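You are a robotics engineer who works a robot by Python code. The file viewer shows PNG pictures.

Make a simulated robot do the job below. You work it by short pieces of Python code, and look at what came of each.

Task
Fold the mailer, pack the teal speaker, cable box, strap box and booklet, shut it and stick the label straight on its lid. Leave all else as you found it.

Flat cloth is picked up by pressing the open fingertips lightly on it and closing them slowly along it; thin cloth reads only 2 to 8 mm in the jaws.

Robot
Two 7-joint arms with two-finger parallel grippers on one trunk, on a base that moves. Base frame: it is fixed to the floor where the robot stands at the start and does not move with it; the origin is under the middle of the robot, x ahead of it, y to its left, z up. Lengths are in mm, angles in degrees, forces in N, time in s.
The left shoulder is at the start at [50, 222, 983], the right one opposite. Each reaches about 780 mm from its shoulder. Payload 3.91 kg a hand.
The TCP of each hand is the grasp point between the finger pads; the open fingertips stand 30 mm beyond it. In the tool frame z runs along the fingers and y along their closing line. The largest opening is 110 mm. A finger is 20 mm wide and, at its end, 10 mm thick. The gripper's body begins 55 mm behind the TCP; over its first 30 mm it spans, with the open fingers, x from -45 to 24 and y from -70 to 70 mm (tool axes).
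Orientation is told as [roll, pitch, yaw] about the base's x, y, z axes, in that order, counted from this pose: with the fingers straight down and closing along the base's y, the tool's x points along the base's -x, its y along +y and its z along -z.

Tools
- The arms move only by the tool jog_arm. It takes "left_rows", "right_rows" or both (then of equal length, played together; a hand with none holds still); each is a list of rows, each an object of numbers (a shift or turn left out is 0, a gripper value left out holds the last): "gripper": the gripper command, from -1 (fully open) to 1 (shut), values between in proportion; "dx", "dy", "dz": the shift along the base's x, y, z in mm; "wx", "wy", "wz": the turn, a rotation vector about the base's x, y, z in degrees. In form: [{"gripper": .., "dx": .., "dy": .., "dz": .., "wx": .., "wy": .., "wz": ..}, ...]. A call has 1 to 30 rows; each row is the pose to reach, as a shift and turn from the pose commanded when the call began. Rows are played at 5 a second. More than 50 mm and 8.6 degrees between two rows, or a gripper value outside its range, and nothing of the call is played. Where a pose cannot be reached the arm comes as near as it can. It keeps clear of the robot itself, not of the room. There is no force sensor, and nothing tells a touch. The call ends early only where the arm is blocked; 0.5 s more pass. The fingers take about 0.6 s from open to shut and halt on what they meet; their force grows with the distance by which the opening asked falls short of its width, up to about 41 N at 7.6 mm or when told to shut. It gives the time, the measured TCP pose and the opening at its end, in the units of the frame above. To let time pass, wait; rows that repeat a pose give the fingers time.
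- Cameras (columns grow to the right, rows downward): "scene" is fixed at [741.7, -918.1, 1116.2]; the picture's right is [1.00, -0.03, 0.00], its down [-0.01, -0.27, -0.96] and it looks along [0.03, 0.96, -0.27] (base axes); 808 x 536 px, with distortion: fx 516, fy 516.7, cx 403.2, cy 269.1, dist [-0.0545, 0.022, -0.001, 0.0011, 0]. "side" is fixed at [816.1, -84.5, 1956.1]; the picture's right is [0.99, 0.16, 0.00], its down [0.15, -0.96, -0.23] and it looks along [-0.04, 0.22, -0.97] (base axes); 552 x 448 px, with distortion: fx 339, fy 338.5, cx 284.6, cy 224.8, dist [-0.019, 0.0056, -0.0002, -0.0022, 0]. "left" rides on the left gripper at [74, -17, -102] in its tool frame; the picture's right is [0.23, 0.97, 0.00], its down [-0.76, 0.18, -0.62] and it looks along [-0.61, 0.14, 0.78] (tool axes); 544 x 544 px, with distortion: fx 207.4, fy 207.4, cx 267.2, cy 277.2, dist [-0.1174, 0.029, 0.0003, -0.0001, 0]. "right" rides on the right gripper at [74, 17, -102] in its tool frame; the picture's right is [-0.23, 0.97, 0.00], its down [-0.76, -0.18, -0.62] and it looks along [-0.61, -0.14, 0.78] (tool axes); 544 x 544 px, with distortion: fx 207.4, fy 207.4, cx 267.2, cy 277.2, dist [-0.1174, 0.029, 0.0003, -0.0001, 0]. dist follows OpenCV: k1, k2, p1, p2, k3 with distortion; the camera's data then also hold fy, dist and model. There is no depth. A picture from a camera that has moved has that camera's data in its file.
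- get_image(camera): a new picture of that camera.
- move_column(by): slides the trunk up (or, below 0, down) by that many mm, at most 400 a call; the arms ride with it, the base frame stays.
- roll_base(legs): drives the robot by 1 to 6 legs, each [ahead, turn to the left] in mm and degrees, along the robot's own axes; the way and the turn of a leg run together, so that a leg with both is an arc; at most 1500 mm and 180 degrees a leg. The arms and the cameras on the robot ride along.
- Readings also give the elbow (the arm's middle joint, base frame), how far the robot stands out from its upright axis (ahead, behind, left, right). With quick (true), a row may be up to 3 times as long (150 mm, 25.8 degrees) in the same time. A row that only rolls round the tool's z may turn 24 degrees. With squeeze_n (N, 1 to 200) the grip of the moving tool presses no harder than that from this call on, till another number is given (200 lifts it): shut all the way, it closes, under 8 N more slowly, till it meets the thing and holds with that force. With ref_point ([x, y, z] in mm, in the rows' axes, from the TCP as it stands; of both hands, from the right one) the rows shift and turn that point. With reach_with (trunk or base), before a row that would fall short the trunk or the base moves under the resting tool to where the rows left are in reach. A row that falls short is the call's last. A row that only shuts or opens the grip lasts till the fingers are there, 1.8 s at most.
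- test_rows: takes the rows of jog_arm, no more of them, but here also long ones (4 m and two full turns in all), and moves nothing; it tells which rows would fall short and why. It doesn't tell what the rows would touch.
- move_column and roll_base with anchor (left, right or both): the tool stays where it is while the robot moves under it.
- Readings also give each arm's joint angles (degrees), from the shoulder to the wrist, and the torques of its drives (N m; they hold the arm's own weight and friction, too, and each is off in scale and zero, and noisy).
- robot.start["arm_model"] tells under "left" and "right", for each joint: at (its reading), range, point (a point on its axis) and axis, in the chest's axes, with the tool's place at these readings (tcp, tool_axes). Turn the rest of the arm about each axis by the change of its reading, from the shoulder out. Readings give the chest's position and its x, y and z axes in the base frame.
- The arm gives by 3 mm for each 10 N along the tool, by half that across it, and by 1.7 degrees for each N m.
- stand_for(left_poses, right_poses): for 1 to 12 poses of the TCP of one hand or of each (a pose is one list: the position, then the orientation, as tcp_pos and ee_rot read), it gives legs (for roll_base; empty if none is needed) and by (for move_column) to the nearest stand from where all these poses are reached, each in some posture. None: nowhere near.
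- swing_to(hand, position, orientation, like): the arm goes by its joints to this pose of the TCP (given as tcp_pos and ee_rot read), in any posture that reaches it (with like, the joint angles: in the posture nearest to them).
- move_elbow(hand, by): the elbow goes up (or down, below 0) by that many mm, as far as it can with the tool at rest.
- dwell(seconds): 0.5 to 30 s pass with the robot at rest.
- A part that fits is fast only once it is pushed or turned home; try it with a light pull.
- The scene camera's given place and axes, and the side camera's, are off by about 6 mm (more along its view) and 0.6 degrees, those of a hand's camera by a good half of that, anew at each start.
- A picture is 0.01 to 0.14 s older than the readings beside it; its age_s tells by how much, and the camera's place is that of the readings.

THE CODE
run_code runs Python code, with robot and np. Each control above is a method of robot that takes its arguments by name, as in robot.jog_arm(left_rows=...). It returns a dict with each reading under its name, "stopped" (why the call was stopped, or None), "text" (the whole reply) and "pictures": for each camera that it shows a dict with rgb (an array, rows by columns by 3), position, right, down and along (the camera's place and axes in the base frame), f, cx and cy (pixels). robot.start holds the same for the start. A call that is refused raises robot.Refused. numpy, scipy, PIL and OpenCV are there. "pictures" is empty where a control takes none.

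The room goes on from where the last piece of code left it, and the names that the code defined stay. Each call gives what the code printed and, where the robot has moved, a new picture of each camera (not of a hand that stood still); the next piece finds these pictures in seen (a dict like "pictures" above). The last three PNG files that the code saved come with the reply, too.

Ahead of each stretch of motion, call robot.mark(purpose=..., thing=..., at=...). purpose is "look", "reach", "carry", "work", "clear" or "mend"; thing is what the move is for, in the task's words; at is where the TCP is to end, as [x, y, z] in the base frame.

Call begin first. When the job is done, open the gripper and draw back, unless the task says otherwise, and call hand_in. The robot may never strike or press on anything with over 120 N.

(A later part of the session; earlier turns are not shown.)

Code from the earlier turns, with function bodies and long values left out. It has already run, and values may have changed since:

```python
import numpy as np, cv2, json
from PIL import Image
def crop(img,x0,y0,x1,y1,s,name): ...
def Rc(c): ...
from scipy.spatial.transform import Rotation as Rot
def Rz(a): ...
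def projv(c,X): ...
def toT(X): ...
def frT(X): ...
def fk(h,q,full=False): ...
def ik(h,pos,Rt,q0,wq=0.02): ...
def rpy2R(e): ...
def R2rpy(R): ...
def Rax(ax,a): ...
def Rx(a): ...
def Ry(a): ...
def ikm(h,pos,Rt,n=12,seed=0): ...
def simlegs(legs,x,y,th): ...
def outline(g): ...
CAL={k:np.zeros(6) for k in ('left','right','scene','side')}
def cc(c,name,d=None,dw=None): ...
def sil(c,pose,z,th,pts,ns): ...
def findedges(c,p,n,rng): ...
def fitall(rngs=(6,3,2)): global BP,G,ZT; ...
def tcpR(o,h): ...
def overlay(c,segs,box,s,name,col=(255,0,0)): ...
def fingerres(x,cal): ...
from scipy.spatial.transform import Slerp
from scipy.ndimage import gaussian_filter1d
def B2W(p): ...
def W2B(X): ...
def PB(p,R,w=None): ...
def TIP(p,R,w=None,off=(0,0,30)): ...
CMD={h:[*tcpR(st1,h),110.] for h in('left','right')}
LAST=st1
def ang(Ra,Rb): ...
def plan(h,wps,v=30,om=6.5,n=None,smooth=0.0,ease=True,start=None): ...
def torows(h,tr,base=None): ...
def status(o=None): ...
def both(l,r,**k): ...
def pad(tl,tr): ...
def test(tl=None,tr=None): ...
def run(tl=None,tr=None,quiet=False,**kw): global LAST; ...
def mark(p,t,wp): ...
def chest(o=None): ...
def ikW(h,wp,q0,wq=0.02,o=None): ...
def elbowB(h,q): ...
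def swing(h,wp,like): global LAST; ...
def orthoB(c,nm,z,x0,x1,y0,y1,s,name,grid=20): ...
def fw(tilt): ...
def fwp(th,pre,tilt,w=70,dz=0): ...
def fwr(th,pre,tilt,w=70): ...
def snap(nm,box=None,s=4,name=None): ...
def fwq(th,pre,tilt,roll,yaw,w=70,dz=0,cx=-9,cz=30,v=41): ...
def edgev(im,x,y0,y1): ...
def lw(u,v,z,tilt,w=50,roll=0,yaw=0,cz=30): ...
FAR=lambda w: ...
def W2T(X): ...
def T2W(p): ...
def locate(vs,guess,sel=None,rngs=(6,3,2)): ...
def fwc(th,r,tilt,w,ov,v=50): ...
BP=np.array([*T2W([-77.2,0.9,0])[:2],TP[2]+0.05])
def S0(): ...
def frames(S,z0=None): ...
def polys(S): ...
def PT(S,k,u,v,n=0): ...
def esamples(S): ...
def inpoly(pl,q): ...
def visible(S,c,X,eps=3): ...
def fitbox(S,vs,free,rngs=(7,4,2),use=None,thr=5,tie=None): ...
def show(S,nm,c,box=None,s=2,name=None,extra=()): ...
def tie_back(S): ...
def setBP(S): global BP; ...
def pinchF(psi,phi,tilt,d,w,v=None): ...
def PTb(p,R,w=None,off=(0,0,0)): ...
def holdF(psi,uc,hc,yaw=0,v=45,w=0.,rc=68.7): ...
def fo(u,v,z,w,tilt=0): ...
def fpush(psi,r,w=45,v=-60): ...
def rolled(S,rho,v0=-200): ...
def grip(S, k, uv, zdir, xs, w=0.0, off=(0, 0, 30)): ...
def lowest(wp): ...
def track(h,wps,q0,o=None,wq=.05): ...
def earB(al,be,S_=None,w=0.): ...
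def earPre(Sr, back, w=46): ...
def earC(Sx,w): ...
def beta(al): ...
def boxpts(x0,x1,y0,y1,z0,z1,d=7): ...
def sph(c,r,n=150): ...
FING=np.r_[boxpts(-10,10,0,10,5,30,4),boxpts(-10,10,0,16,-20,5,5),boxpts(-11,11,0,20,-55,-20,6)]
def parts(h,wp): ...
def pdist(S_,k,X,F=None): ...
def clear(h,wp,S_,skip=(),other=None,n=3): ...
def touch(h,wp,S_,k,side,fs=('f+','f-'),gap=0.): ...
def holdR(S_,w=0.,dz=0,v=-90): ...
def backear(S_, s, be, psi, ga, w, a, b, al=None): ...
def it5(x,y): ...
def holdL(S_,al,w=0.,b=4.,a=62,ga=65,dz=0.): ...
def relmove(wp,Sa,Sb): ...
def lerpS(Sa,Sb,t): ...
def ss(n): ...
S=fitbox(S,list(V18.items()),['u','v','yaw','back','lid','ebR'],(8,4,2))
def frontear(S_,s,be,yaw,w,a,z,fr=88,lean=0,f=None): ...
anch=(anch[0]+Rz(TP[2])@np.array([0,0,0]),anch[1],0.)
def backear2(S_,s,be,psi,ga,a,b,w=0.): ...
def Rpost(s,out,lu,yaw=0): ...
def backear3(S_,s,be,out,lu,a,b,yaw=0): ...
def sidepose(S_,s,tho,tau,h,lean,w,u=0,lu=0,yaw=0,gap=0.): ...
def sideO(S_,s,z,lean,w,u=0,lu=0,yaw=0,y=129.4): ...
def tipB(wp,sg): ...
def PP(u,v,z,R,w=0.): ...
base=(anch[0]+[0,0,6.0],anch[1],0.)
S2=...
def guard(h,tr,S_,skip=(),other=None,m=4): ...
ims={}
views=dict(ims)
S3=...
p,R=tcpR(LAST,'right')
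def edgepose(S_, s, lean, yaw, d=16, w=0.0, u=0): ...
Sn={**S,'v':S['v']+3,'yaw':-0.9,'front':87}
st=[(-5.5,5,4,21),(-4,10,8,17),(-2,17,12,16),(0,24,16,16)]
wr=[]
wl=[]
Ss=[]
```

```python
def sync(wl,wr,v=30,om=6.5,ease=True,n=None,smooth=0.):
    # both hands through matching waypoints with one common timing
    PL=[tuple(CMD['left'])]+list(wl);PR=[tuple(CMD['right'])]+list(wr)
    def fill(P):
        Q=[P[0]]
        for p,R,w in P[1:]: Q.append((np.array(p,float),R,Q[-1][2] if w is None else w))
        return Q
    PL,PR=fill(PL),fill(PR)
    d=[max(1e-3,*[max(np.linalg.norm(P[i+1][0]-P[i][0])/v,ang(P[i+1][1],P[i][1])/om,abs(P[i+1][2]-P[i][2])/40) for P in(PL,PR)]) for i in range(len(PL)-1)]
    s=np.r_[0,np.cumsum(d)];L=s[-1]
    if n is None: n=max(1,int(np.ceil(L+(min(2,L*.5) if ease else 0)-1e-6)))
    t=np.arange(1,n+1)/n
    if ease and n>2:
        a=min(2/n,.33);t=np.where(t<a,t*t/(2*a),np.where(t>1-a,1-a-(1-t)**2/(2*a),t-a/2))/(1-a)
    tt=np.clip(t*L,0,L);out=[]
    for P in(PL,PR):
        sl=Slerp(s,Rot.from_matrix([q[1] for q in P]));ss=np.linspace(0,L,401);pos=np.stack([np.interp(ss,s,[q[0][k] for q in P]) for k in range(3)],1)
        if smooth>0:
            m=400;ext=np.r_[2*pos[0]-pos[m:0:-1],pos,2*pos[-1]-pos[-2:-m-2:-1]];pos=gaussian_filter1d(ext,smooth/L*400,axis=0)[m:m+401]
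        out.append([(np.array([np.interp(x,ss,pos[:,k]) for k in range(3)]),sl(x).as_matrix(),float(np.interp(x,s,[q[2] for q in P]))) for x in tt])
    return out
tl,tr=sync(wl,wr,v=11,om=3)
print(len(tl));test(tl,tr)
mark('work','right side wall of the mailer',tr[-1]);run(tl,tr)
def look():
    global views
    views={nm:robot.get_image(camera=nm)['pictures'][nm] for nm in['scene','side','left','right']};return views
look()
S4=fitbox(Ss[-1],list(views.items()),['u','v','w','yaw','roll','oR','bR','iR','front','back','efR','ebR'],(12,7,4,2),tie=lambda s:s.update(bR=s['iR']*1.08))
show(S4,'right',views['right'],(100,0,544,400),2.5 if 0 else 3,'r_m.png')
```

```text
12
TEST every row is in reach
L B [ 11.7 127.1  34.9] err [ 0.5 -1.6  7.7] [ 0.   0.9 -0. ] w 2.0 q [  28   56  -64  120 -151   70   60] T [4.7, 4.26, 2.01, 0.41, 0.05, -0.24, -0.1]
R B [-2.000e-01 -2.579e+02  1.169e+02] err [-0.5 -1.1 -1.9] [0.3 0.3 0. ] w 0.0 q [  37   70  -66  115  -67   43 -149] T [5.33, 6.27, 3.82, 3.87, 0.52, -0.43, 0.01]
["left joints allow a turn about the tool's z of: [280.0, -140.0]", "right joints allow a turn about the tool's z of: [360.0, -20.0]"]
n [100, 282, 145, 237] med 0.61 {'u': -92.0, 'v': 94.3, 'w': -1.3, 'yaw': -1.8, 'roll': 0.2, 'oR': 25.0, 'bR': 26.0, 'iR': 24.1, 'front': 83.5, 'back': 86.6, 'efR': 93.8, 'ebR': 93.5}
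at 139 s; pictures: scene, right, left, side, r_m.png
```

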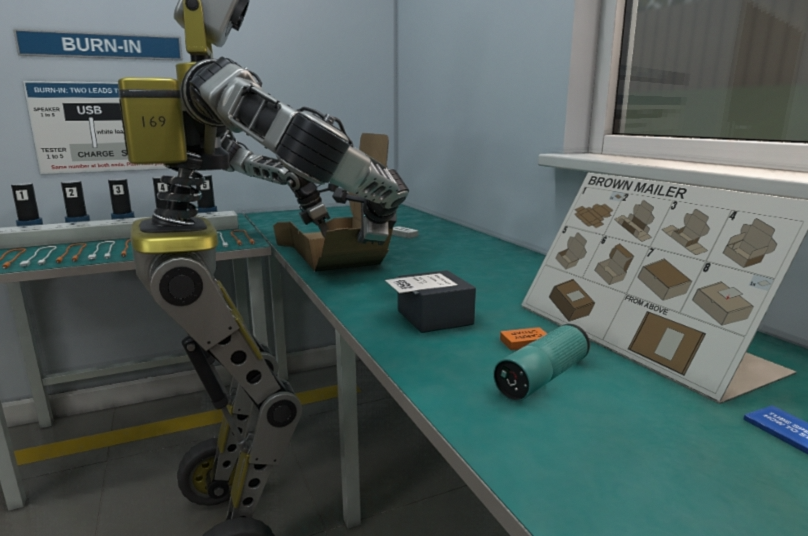

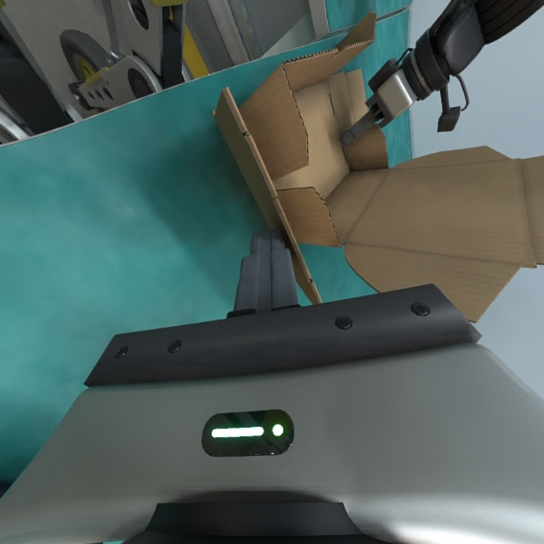

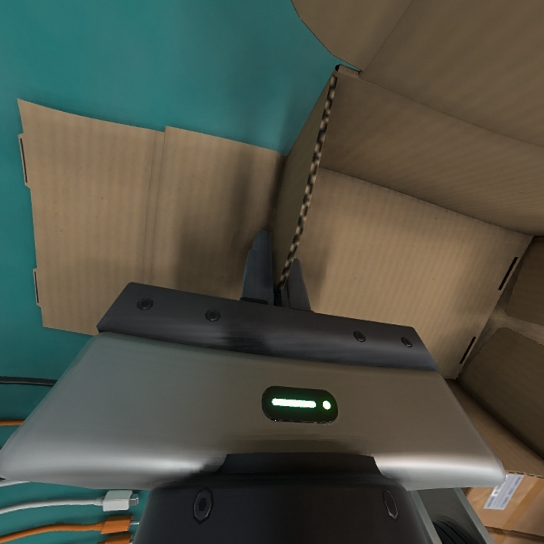

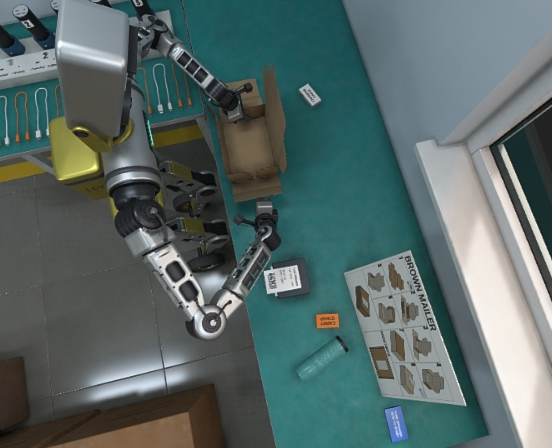

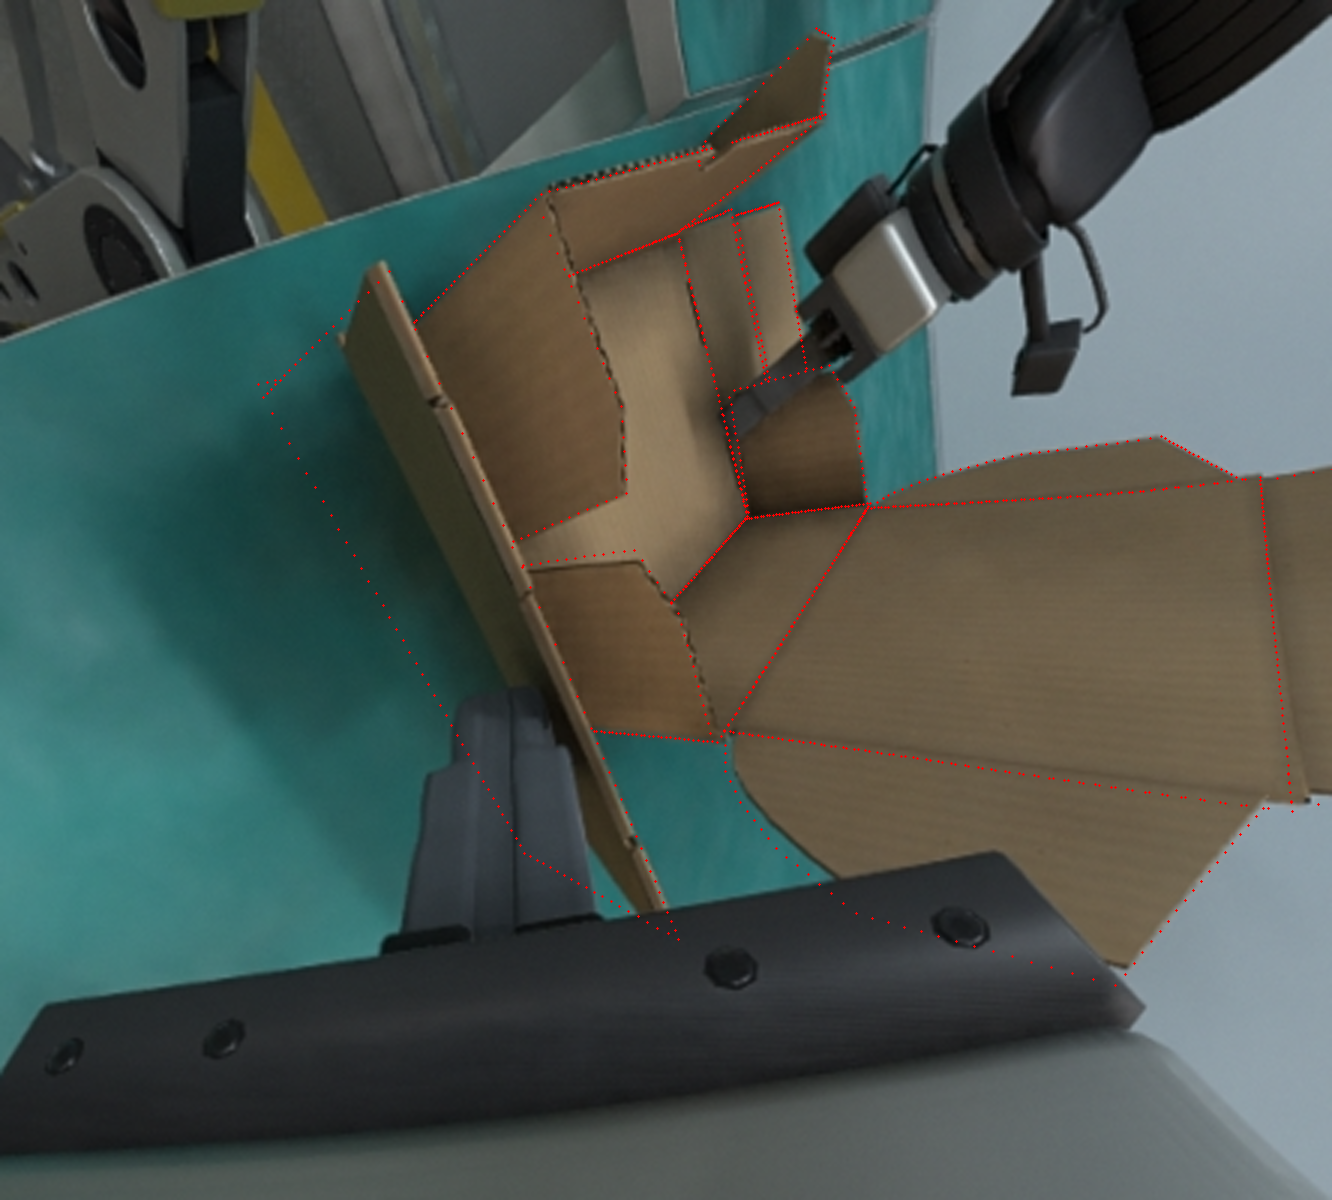

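```python
tieR=lambda s:s.update(bR=s['iR']*1.08)
S4=fitbox({**S4,'oR':42,'bR':9,'iR':8,'w':0,'roll':0,'ebR':88},list(views.items()),['u','v','w','yaw','roll','oR','iR','front','back','efR','ebR','lid'],(8,4,2),tie=tieR)
show(S4,'right',views['right'],(100,0,544,400),3,'r_m.png');show(S4,'scene',views['scene'],(250,120,450,290),6,'sc_m.png')
```

```text
n [104, 300, 143, 243] med 0.58 {'u': -91.4, 'v': 94.1, 'w': -1.2, 'yaw': -1.7, 'roll': 0.3, 'oR': 43.9, 'iR': 5.4, 'front': 83.1, 'back': 87.1, 'efR': 93.5, 'ebR': 93.6, 'lid': -4.1}
at 139 s; pictures: r_m.png, sc_m.png
```

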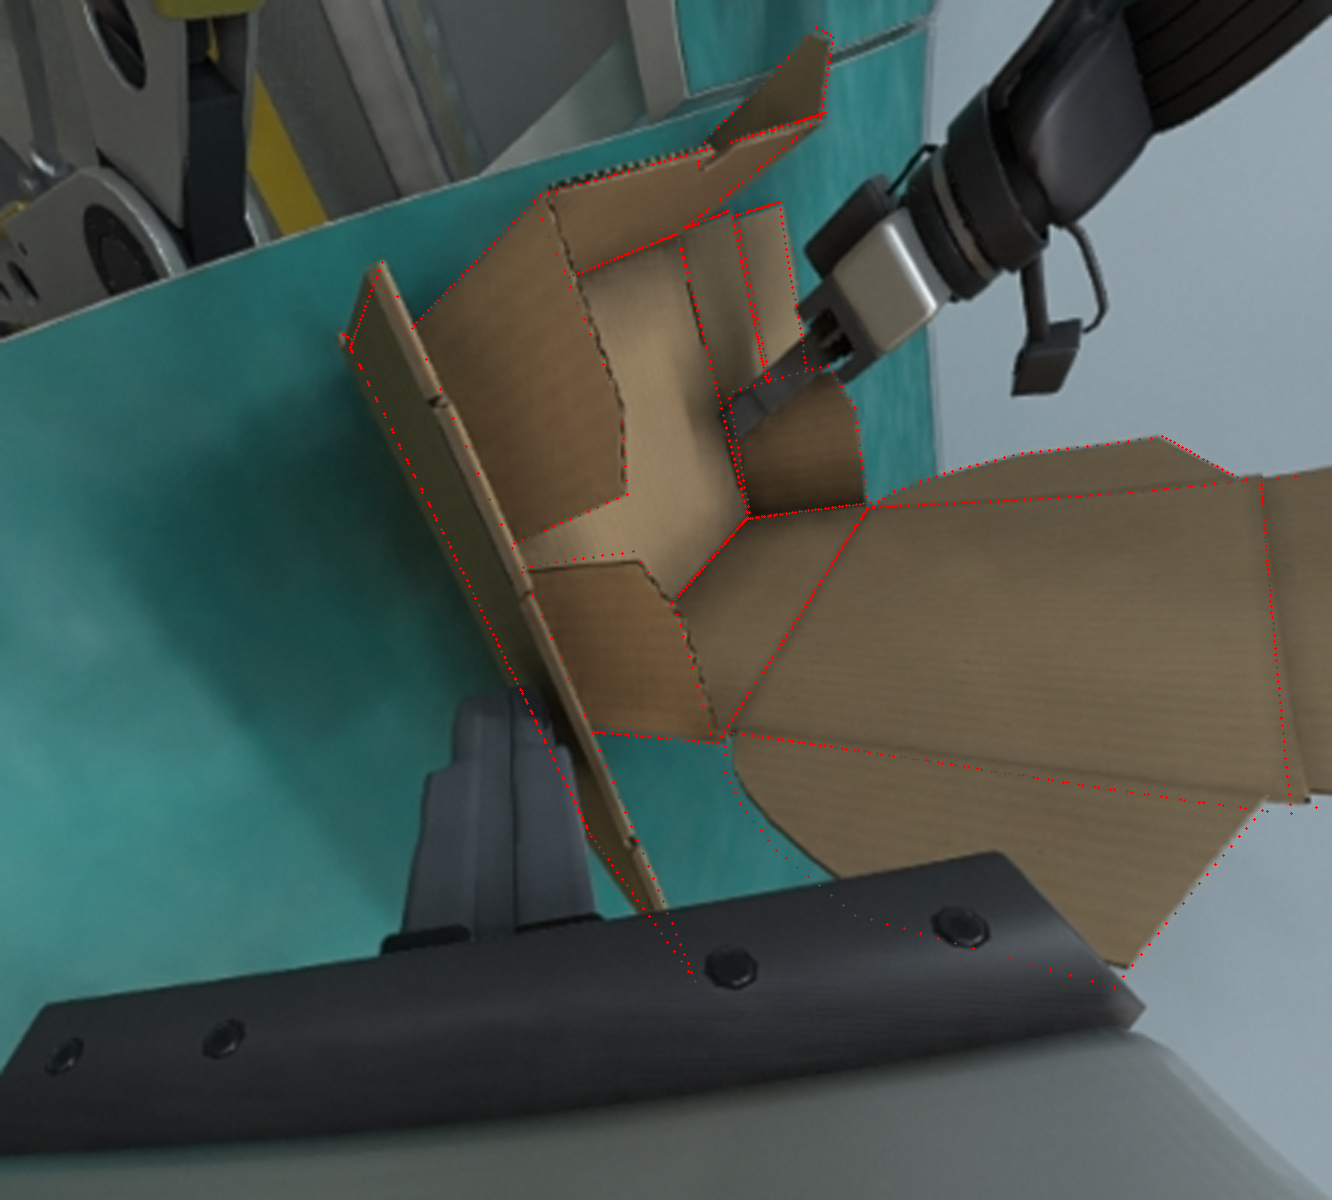

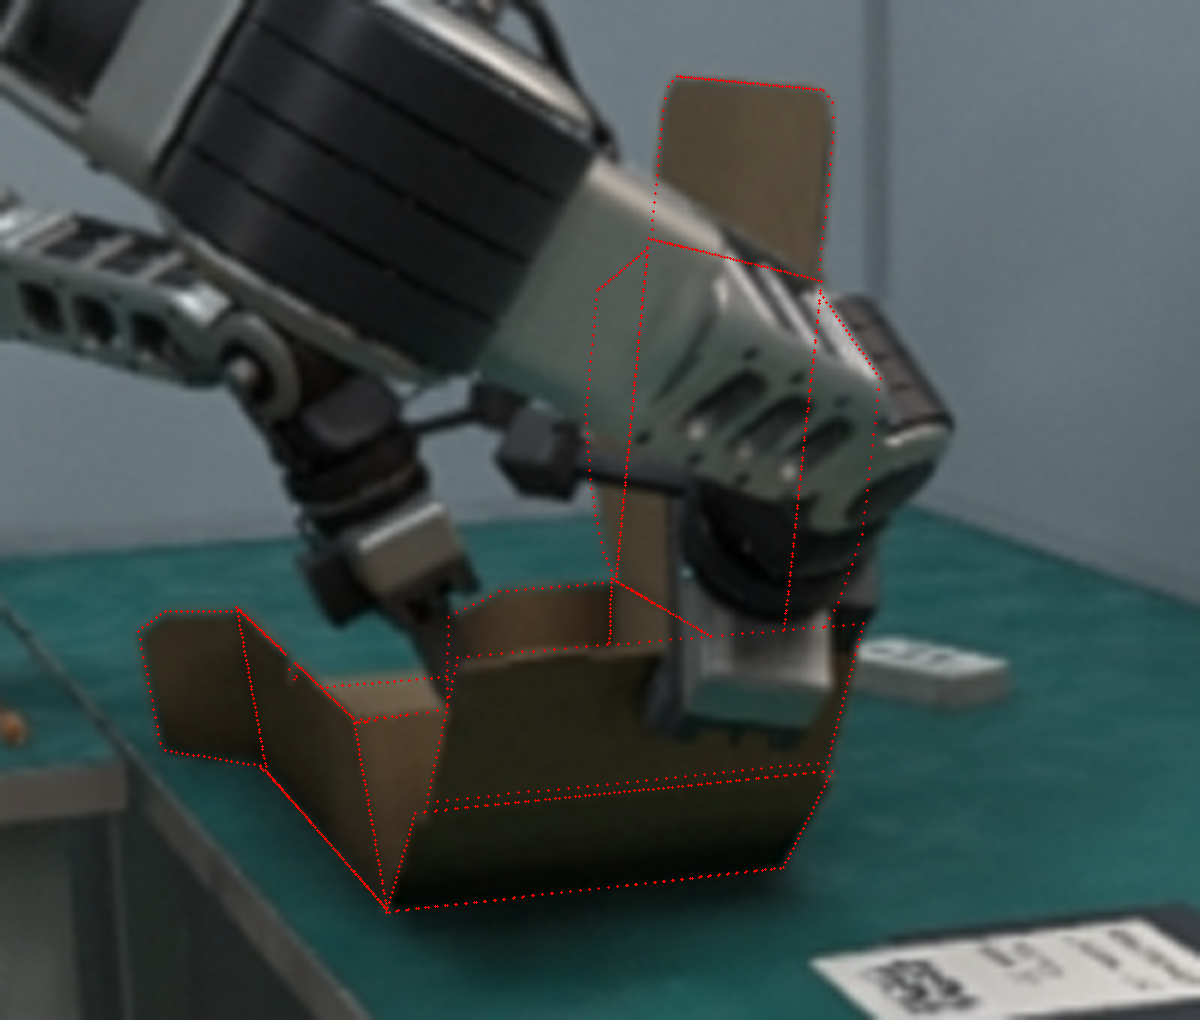

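```python
S={**S4,'w':0,'roll':0,'ebR':91,'efR':91};setBP(S)
SW=[((55,13,48,50,10),-6),((66,15,40,47,26),0),((78,18,34,44,40),0),((89,25,31,41,46),0),((91,45,33,39,46),0),((91,60,35,36,46),0)]
wr=[];Ss=[]
for e,yw in SW:
    wp,Sx=sidepose(S,-1,*e,yaw=yw);wr.append(wp);Ss.append(Sx)
def tauFor(S_,s,wp):
    n='L' if s>0 else 'R';h='left' if s>0 else 'right';X=np.concatenate([parts(h,wp)[f] for f in('f+','f-')])
    for ta in np.arange(180,0,-1.):
        Sx={**S_,'o'+n:90,'b'+n:min(90,ta*.52),'i'+n:ta-min(90,ta*.52)}
        if pdist(Sx,'i'+n,X,frames(Sx,1.2)).min()<1: return Sx,ta
    return Sx,0
SO=[(76,34,46),(73,25,46),(69,15,46),(63,5,46),(52,0,44),(42,0,38),(34,0,28),(28,0,16)]
for e in SO:
    wp=sideO(S,-1,*e);wr.append(wp);Sx,ta=tauFor(S,-1,wp);Ss.append(Sx)
for wp,Sx,q in zip(wr,Ss,track('right',wr,LAST['right_joint angles'])): print(tipB(wp,1),tipB(wp,-1),round(Sx['bR']+Sx['iR']),W2B(PT(Sx,'iR',0,-299.2)).round(),clear('right',wp,Sx,(),CMD['left'],5),q[0],q[1])
show(S4,'left',views['left'],(400,200,544,420),5,'l_m.png')
```

```text
[-0.0, -206.0, 113.0] [-1.0, -212.0, 106.0] 13 [   0. -209.  150.] f+/iR:0 f-/iR:18 f-/bR:44 f+/bR:46 f-/oR:51 [  40.   67.  -68.  119.  -76.   42. -143.] 0.0
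[-0.0, -178.0, 119.0] [0.0, -196.0, 100.0] 15 [   0. -176.  164.] f+/iR:0 f-/iR:28 f-/bR:35 f+/bR:37 f-/oR:40 [  43.   63.  -69.  120.  -85.   44. -137.] 0.0
[0.0, -150.0, 120.0] [-0.0, -179.0, 92.0] 18 [  -0. -137.  170.] f+/iR:0 f+/bR:30 f-/iR:32 f-/bR:32 f-/oR:34 [  46.   58.  -71.  121.  -94.   47. -127.] 0.0
[-0.0, -122.0, 118.0] [-0.0, -157.0, 87.0] 25 [ -0. -95. 165.] f+/iR:0 f-/oR:26 f-/bR:26 f+/bR:26 f-/iR:28 [  48.   52.  -72.  120. -102.   51. -118.] 0.0
[0.0, -105.0, 112.0] [-0.0, -140.0, 83.0] 45 [ -0. -65. 146.] f+/iR:-0 f-/oR:13 f-/bR:13 f-/iR:17 f-/efR:18 [  49.   48.  -74.  119. -106.   53. -113.] 0.0
[-0.0, -97.0, 106.0] [0.0, -134.0, 79.0] 60 [  0. -52. 129.] f+/iR:-0 f-/oR:6 f-/bR:8 f-/efR:10 f-/ebR:11 [  50.   45.  -75.  119. -110.   56. -110.] 0.0
[0.0, -91.0, 102.0] [0.0, -129.0, 76.0] 73 [  0. -46. 113.] f-/oR:0 f+/iR:1 f-/bR:5 f-/efR:5 f-/ebR:6 [  51.   42.  -76.  118. -111.   59. -108.] 0.0
[0.0, -88.0, 92.0] [0.0, -129.0, 73.0] 87 [ -0. -42.  93.] f-/oR:0 f+/iR:0 f-/bR:5 f-/ebR:5 f-/efR:5 [  55.   37.  -78.  117. -115.   68. -101.] 0.0
[0.0, -85.0, 81.0] [0.0, -129.0, 69.0] 104 [  0. -43.  68.] f-/oR:0 f+/iR:1 f-/bR:4 f-/ebR:5 f-/efR:5 [  59.   30.  -82.  113. -116.   78.  -96.] 0.0
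[0.0, -84.0, 67.0] [0.0, -129.0, 63.0] 120 [  0. -51.  46.] f-/oR:0 f+/iR:0 f-/bR:2 f-/ebR:5 f-/efR:5 [  61.   23.  -85.  108. -117.   87.  -93.] 0.0
[0.0, -85.0, 52.0] [0.0, -129.0, 52.0] 136 [ -0. -65.  27.] f-/oR:0 f+/iR:1 f-/bR:1 f-/ebR:5 f-/efR:5 [  62.   19.  -88.  104. -117.   90.  -92.] 0.0
[-0.0, -91.0, 42.0] [0.0, -129.0, 42.0] 147 [  0. -77.  17.] f+/iR:0 f-/oR:0 f-/bR:1 f-/ebR:5 f-/efR:5 [  61.   19.  -88.  104. -118.   89.  -92.] 0.0
[0.0, -101.0, 34.0] [0.0, -129.0, 34.0] 160 [  0. -93.   8.] f+/iR:0 f-/oR:0 f-/bR:0 f-/ebR:5 f-/efR:5 [  60.   20.  -89.  103. -119.   88.  -93.] 0.0
[0.0, -113.0, 28.0] [0.0, -129.0, 28.0] 174 [   0. -113.    3.] f-/oR:0 f-/bR:0 f+/iR:1 f-/ebR:5 f-/efR:5 [  60.   21.  -89.  104. -120.   87.  -93.] 0.0
at 139 s; pictures: l_m.png
```

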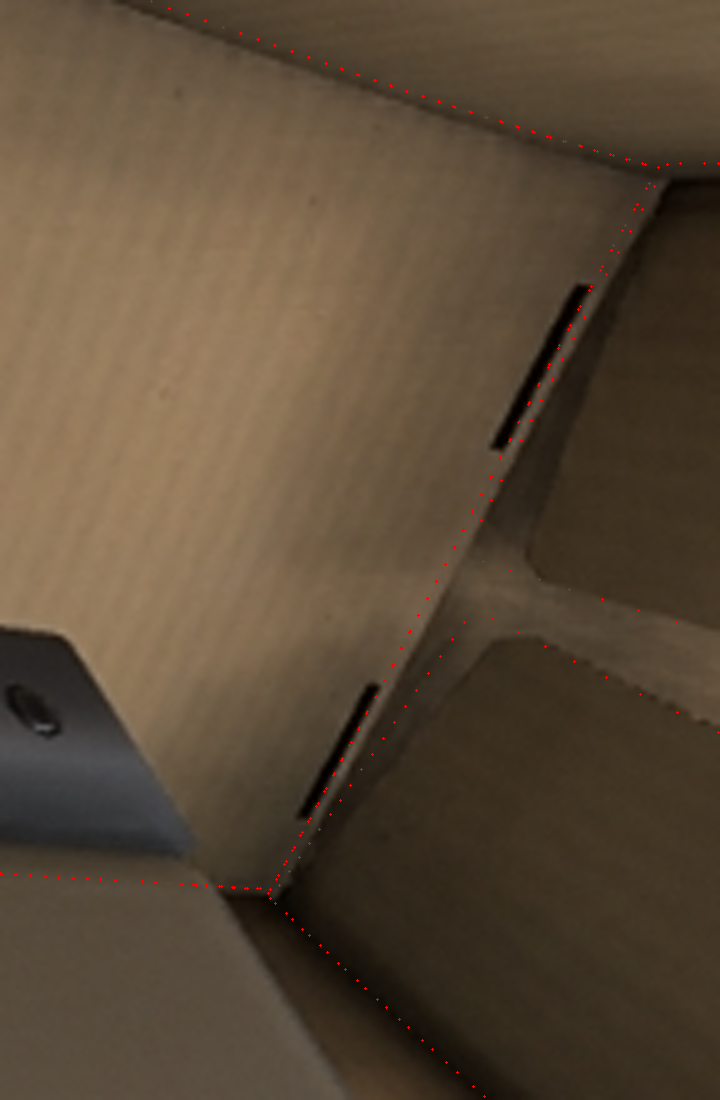

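```python
tr=plan('right',wr[:8],v=13,om=3.5)
print(len(tr));test(None,tr)
mark('work','right side wall of the mailer',tr[-1]);run(None,tr)
look()
S5=fitbox(Ss[7],list(views.items()),['u','v','w','yaw','roll','oR','bR','iR','front','back','lid'],(8,4,2))
show(S5,'right',views['right'],(60,0,504,400),3,'r_m.png');show(S5,'scene',views['scene'],(250,120,450,290),6,'sc_m.png')
```

```text
16
TEST every row is in reach
L B [ 10.9 127.1  34.9] err [ 0.6 -1.5  7.7] [0.  0.9 0.2] w 2.0 q [  28   56  -63  120 -151   70   60] T [4.45, 4.34, 2.15, 0.74, -0.14, 0.05, -0.06]
R B [  -1.5 -120.7  111.8] err [-1.5  0.5  1.9] [ 0.2 -0.2 -0.1] w 45.7 q [  56   37  -80  117 -114   67 -100] T [6.41, 0.67, 2.95, 3.17, 0.13, -0.19, -0.01]
["right joints allow a turn about the tool's z of: [310.0, -80.0]"]
n [134, 237, 131, 125] med 0.53 {'u': -91.6, 'v': 94.4, 'w': -1.2, 'yaw': -1.7, 'roll': 0.4, 'oR': 90.0, 'bR': 81.7, 'iR': 2.2, 'front': 84.0, 'back': 87.0, 'lid': -4.1}
at 143 s; pictures: scene, right, side, r_m.png, sc_m.png
```

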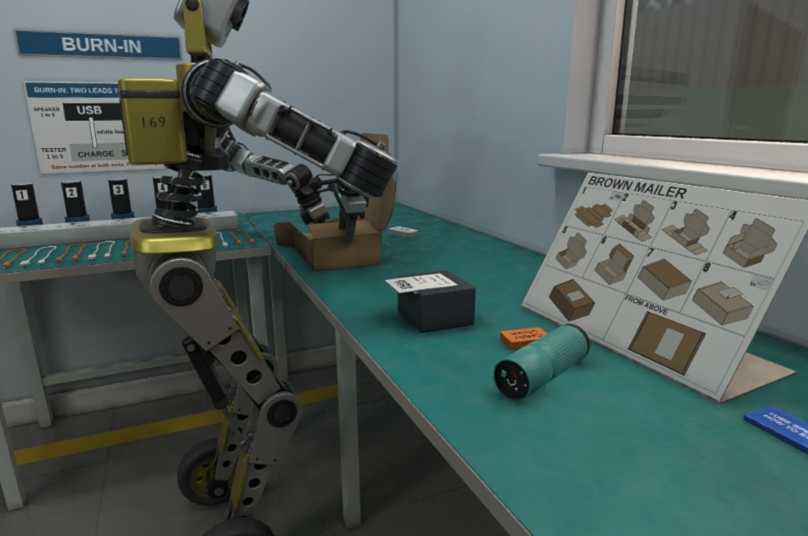

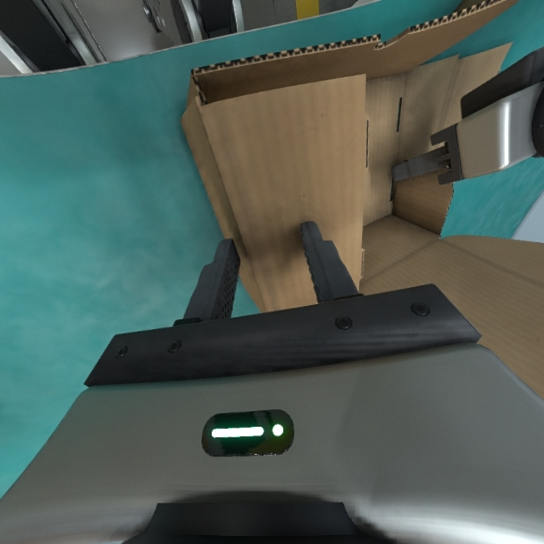

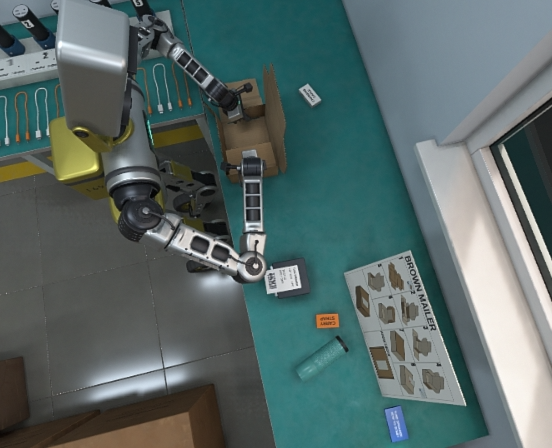

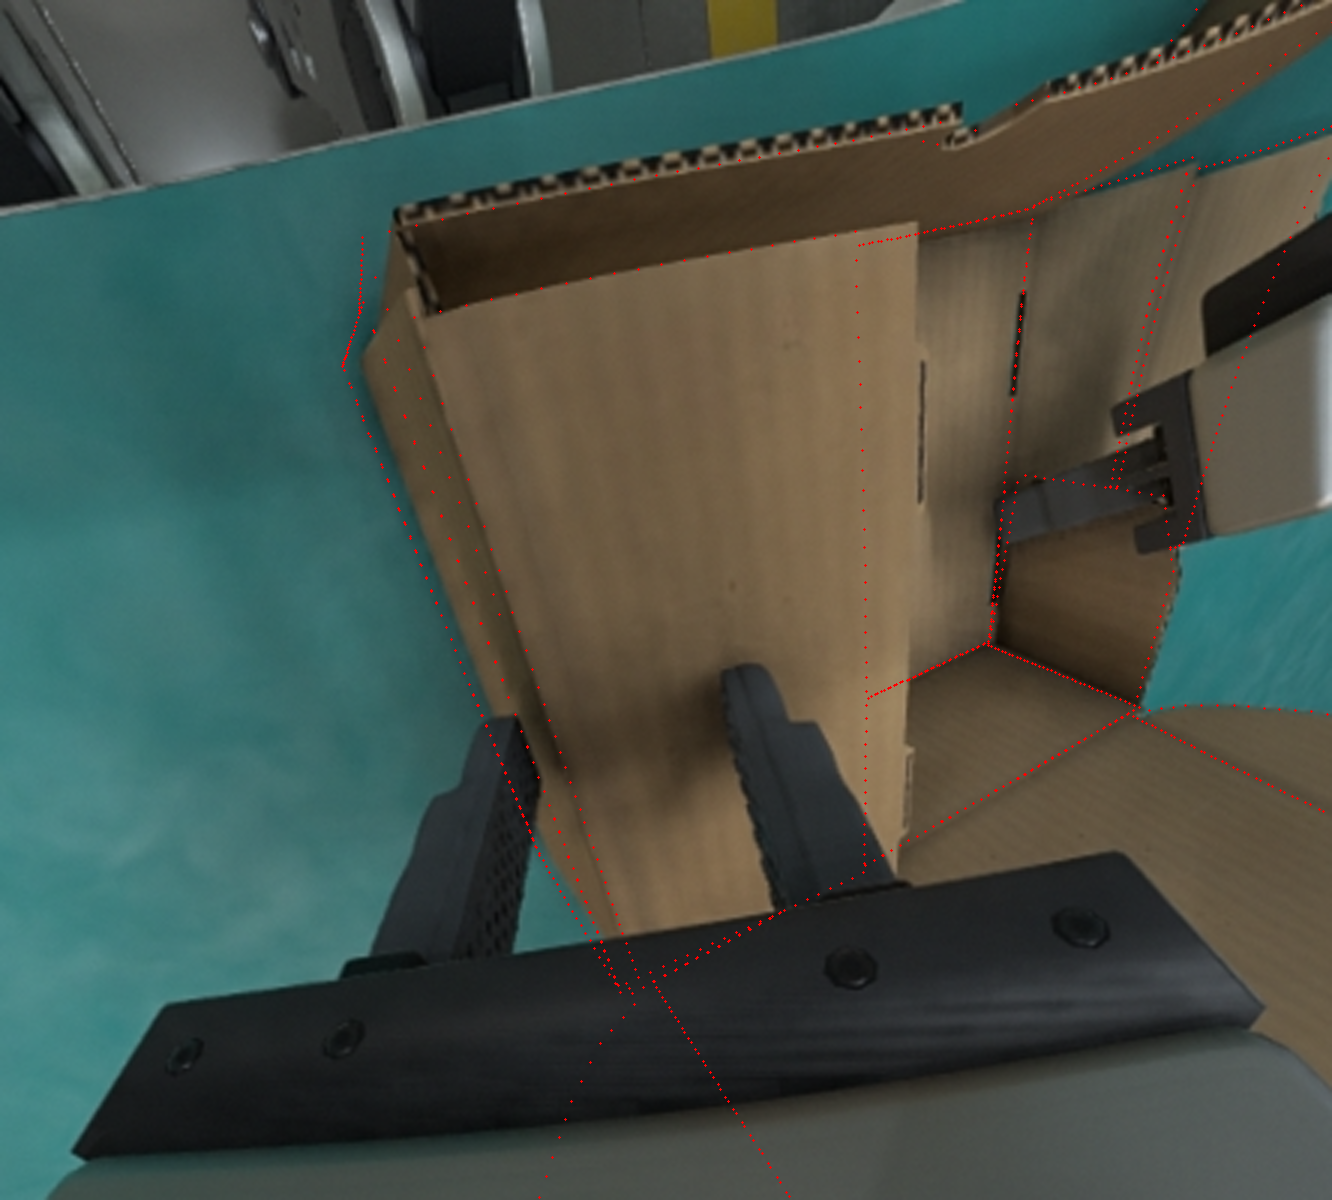

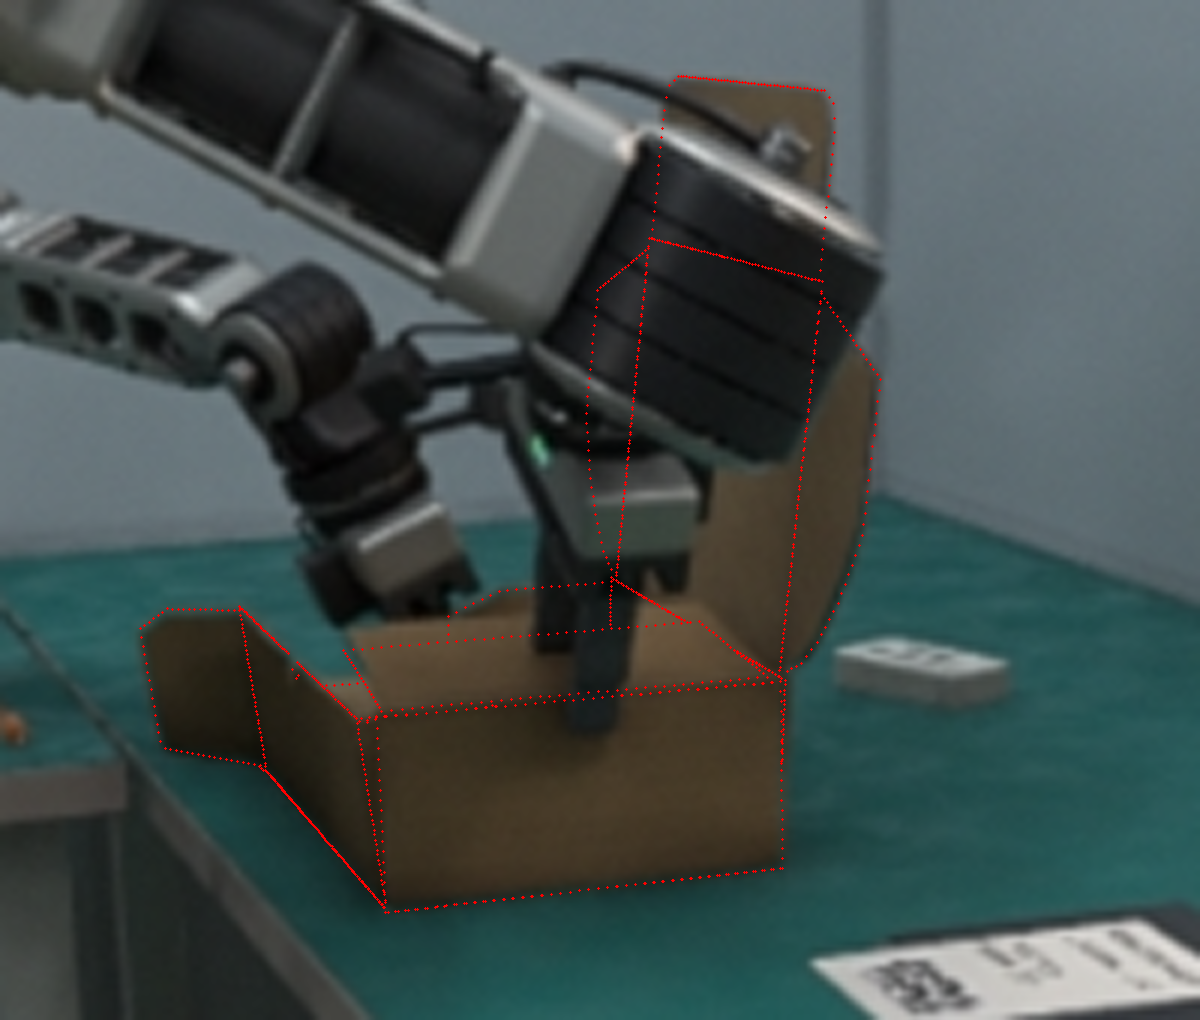

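```python
S6={**S5,'bR':45,'iR':40,'v':S5['v']+4}
S6=fitbox(S6,[('right',views['right'])],['u','v','w','yaw','roll','pitch','oR','bR','iR','front'],(14,8,4,2),use=['floor','front','oR','bR','iR','efR'])
show(S6,'right',views['right'],(60,0,504,400),3,'r_m.png')
print(CAL)
c=cc(views['right'],'right');p,R=tcpR(LAST,'right');w=45.7
segs=[[p+R@np.array(q) for q in[(10,s*w/2,-20),(10,s*w/2,30),(10,s*(w/2+10),30),(10,s*(w/2+10),0)]] for s in(1,-1)]+[[p+R@np.array(q) for q in[(10,s*w/2,30),(-10,s*w/2,30),(-10,s*w/2,-20)]] for s in(1,-1)]
overlay(c,segs,(170,190,380,330),6,'r_f.png');
```

```text
n [108] med 0.2 {'u': -90.2, 'v': 97.9, 'w': -0.2, 'yaw': -1.9, 'roll': -0.7, 'pitch': 0.4, 'oR': 90.5, 'bR': -12.0, 'iR': 87.8, 'front': 82.9}
{'left': array([-0.82699613,  2.4630515 , -2.19260409, -0.07183113, -0.29867166,
        0.08569177]), 'right': array([ 0.20569249,  0.47793785,  7.0424739 ,  0.23950661, -0.06223248,
        0.02302552]), 'scene': array([-1.79633608,  0.30905614, -1.73004092,  0.65729873,  0.23880753,
        0.14077839]), 'side': array([ 0.67467981,  2.60853446,  1.17929153, -0.03604286, -0.07532067,
        0.23922762])}
at 143 s; pictures: r_m.png, r_f.png
```

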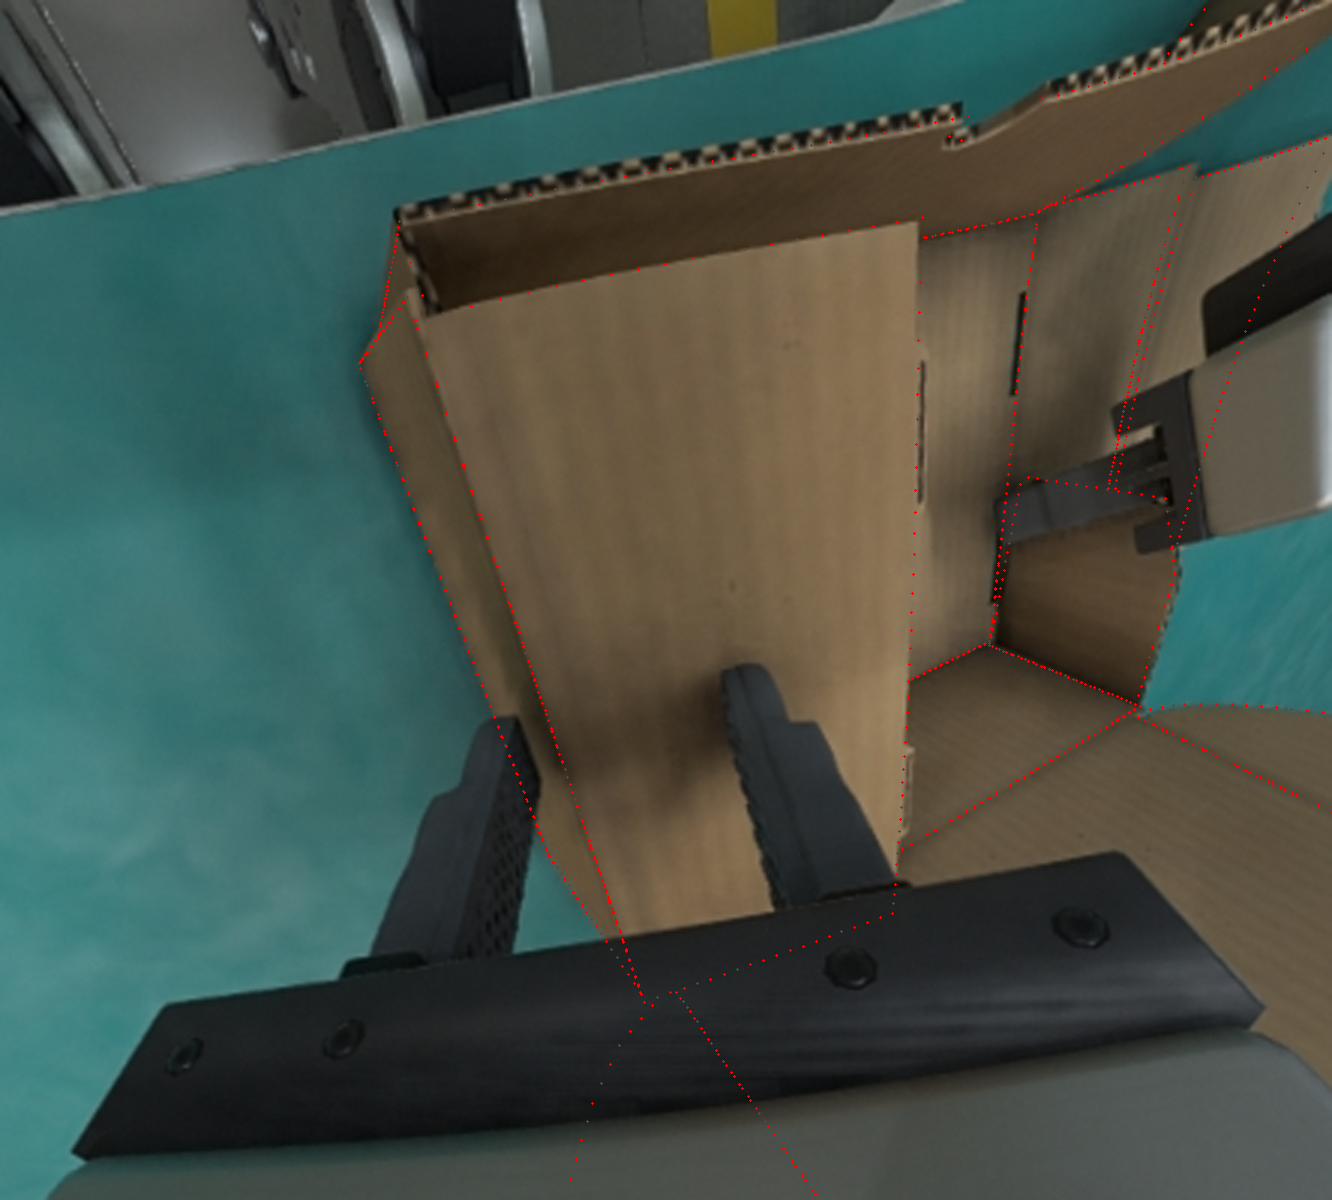

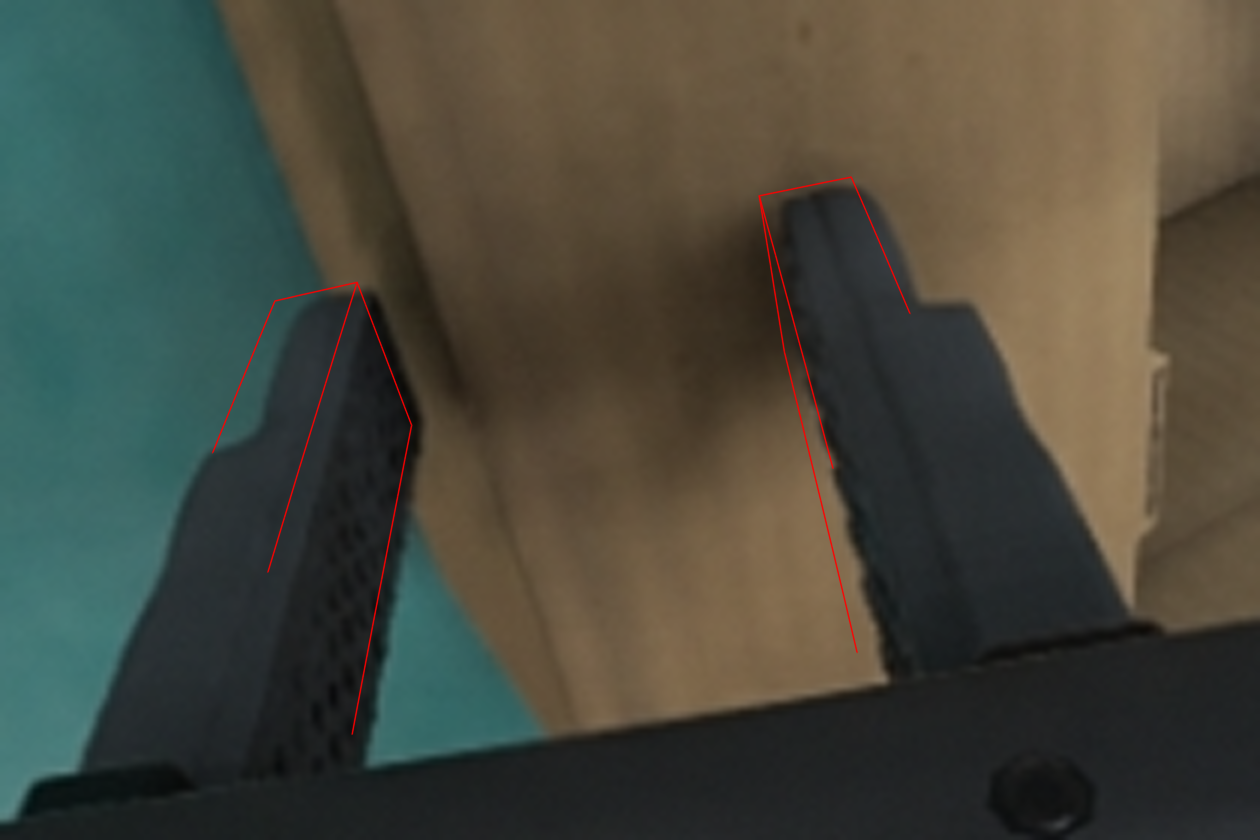

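```python
SO=[(69,15,46),(63,5,46),(52,0,44),(42,0,38),(34,0,28),(28,0,16),(26,0,9)]
wr=[sideO(S,-1,*e,y=128.8) for e in SO]
tr=plan('right',wr,v=9,om=3.5)
print(len(tr),[round(t[2]) for t in tr]);test(None,tr)
mark('work','right side wall of the mailer',tr[-1]);o=run(None,tr)
print(o['text'])
look()
crop(views['left']['rgb'],400,190,544,420,5,'l_z.png');crop(views['right']['rgb'],120,0,440,330,4,'r_z.png')
```

```text
13 [46, 46, 46, 46, 46, 46, 46, 44, 41, 33, 23, 13, 9]
TEST every row is in reach
L B [ 10.8 127.1  34.9] err [ 0.5 -1.4  7.7] [0.  0.8 0.2] w 2.0 q [  28   56  -63  120 -151   70   60] T [4.41, 4.77, 1.7, 1.12, 0.22, 0.15, -0.08]
R B [  -1.4 -119.1   68.5] err [-1.4  5.2 12.5] [ 1.4 -0.3 -0.2] w 16.2 q [  62   22  -90  105 -118   85  -92] T [2.73, 5.4, -0.83, -1.81, -0.78, 0.73, -0.17]
["right joints allow a turn about the tool's z of: [300.0, -80.0]"]
clock: 145.4
left_tcp_pos: [552.1, 587.8, 784.7]
left_ee_rot: [0.0, 23.2, -158.9]
left_gripper_width: 2.0
left_joint angles: [27.7, 55.9, -63.4, 120.1, -151.3, 69.6, 60.3]
left_joint torques: [4.41, 4.77, 1.7, 1.12, 0.22, 0.15, -0.08]
left_elbow: [242.3, 711.9, 1010.9]
right_tcp_pos: [630.0, 353.9, 818.3]
right_ee_rot: [1.4, -0.3, 21.1]
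right_gripper_width: 16.2
right_joint angles: [61.6, 22.0, -89.9, 105.1, -118.3, 85.4, -92.4]
right_joint torques: [2.73, 5.4, -0.83, -1.81, -0.78, 0.73, -0.17]
right_elbow: [706.4, 72.9, 1036.7]
right joints allow a turn about the tool's z of: [300.0, -80.0]
trunk travel left (down, up): [-409.0, 73.0]
robot x, y, heading: [306.5, 238.3, 25.1]
stands out: [423.0, 293.0, 527.0, 367.0]
chest position: [302.3, 231.9, 1167.0]
chest axes: [[0.9078, 0.4194, 0.0026], [-0.4194, 0.9078, 0.0004], [-0.0022, -0.0015, 1.0]]
at 145 s; pictures: scene, right, side, l_z.png, r_z.png
```

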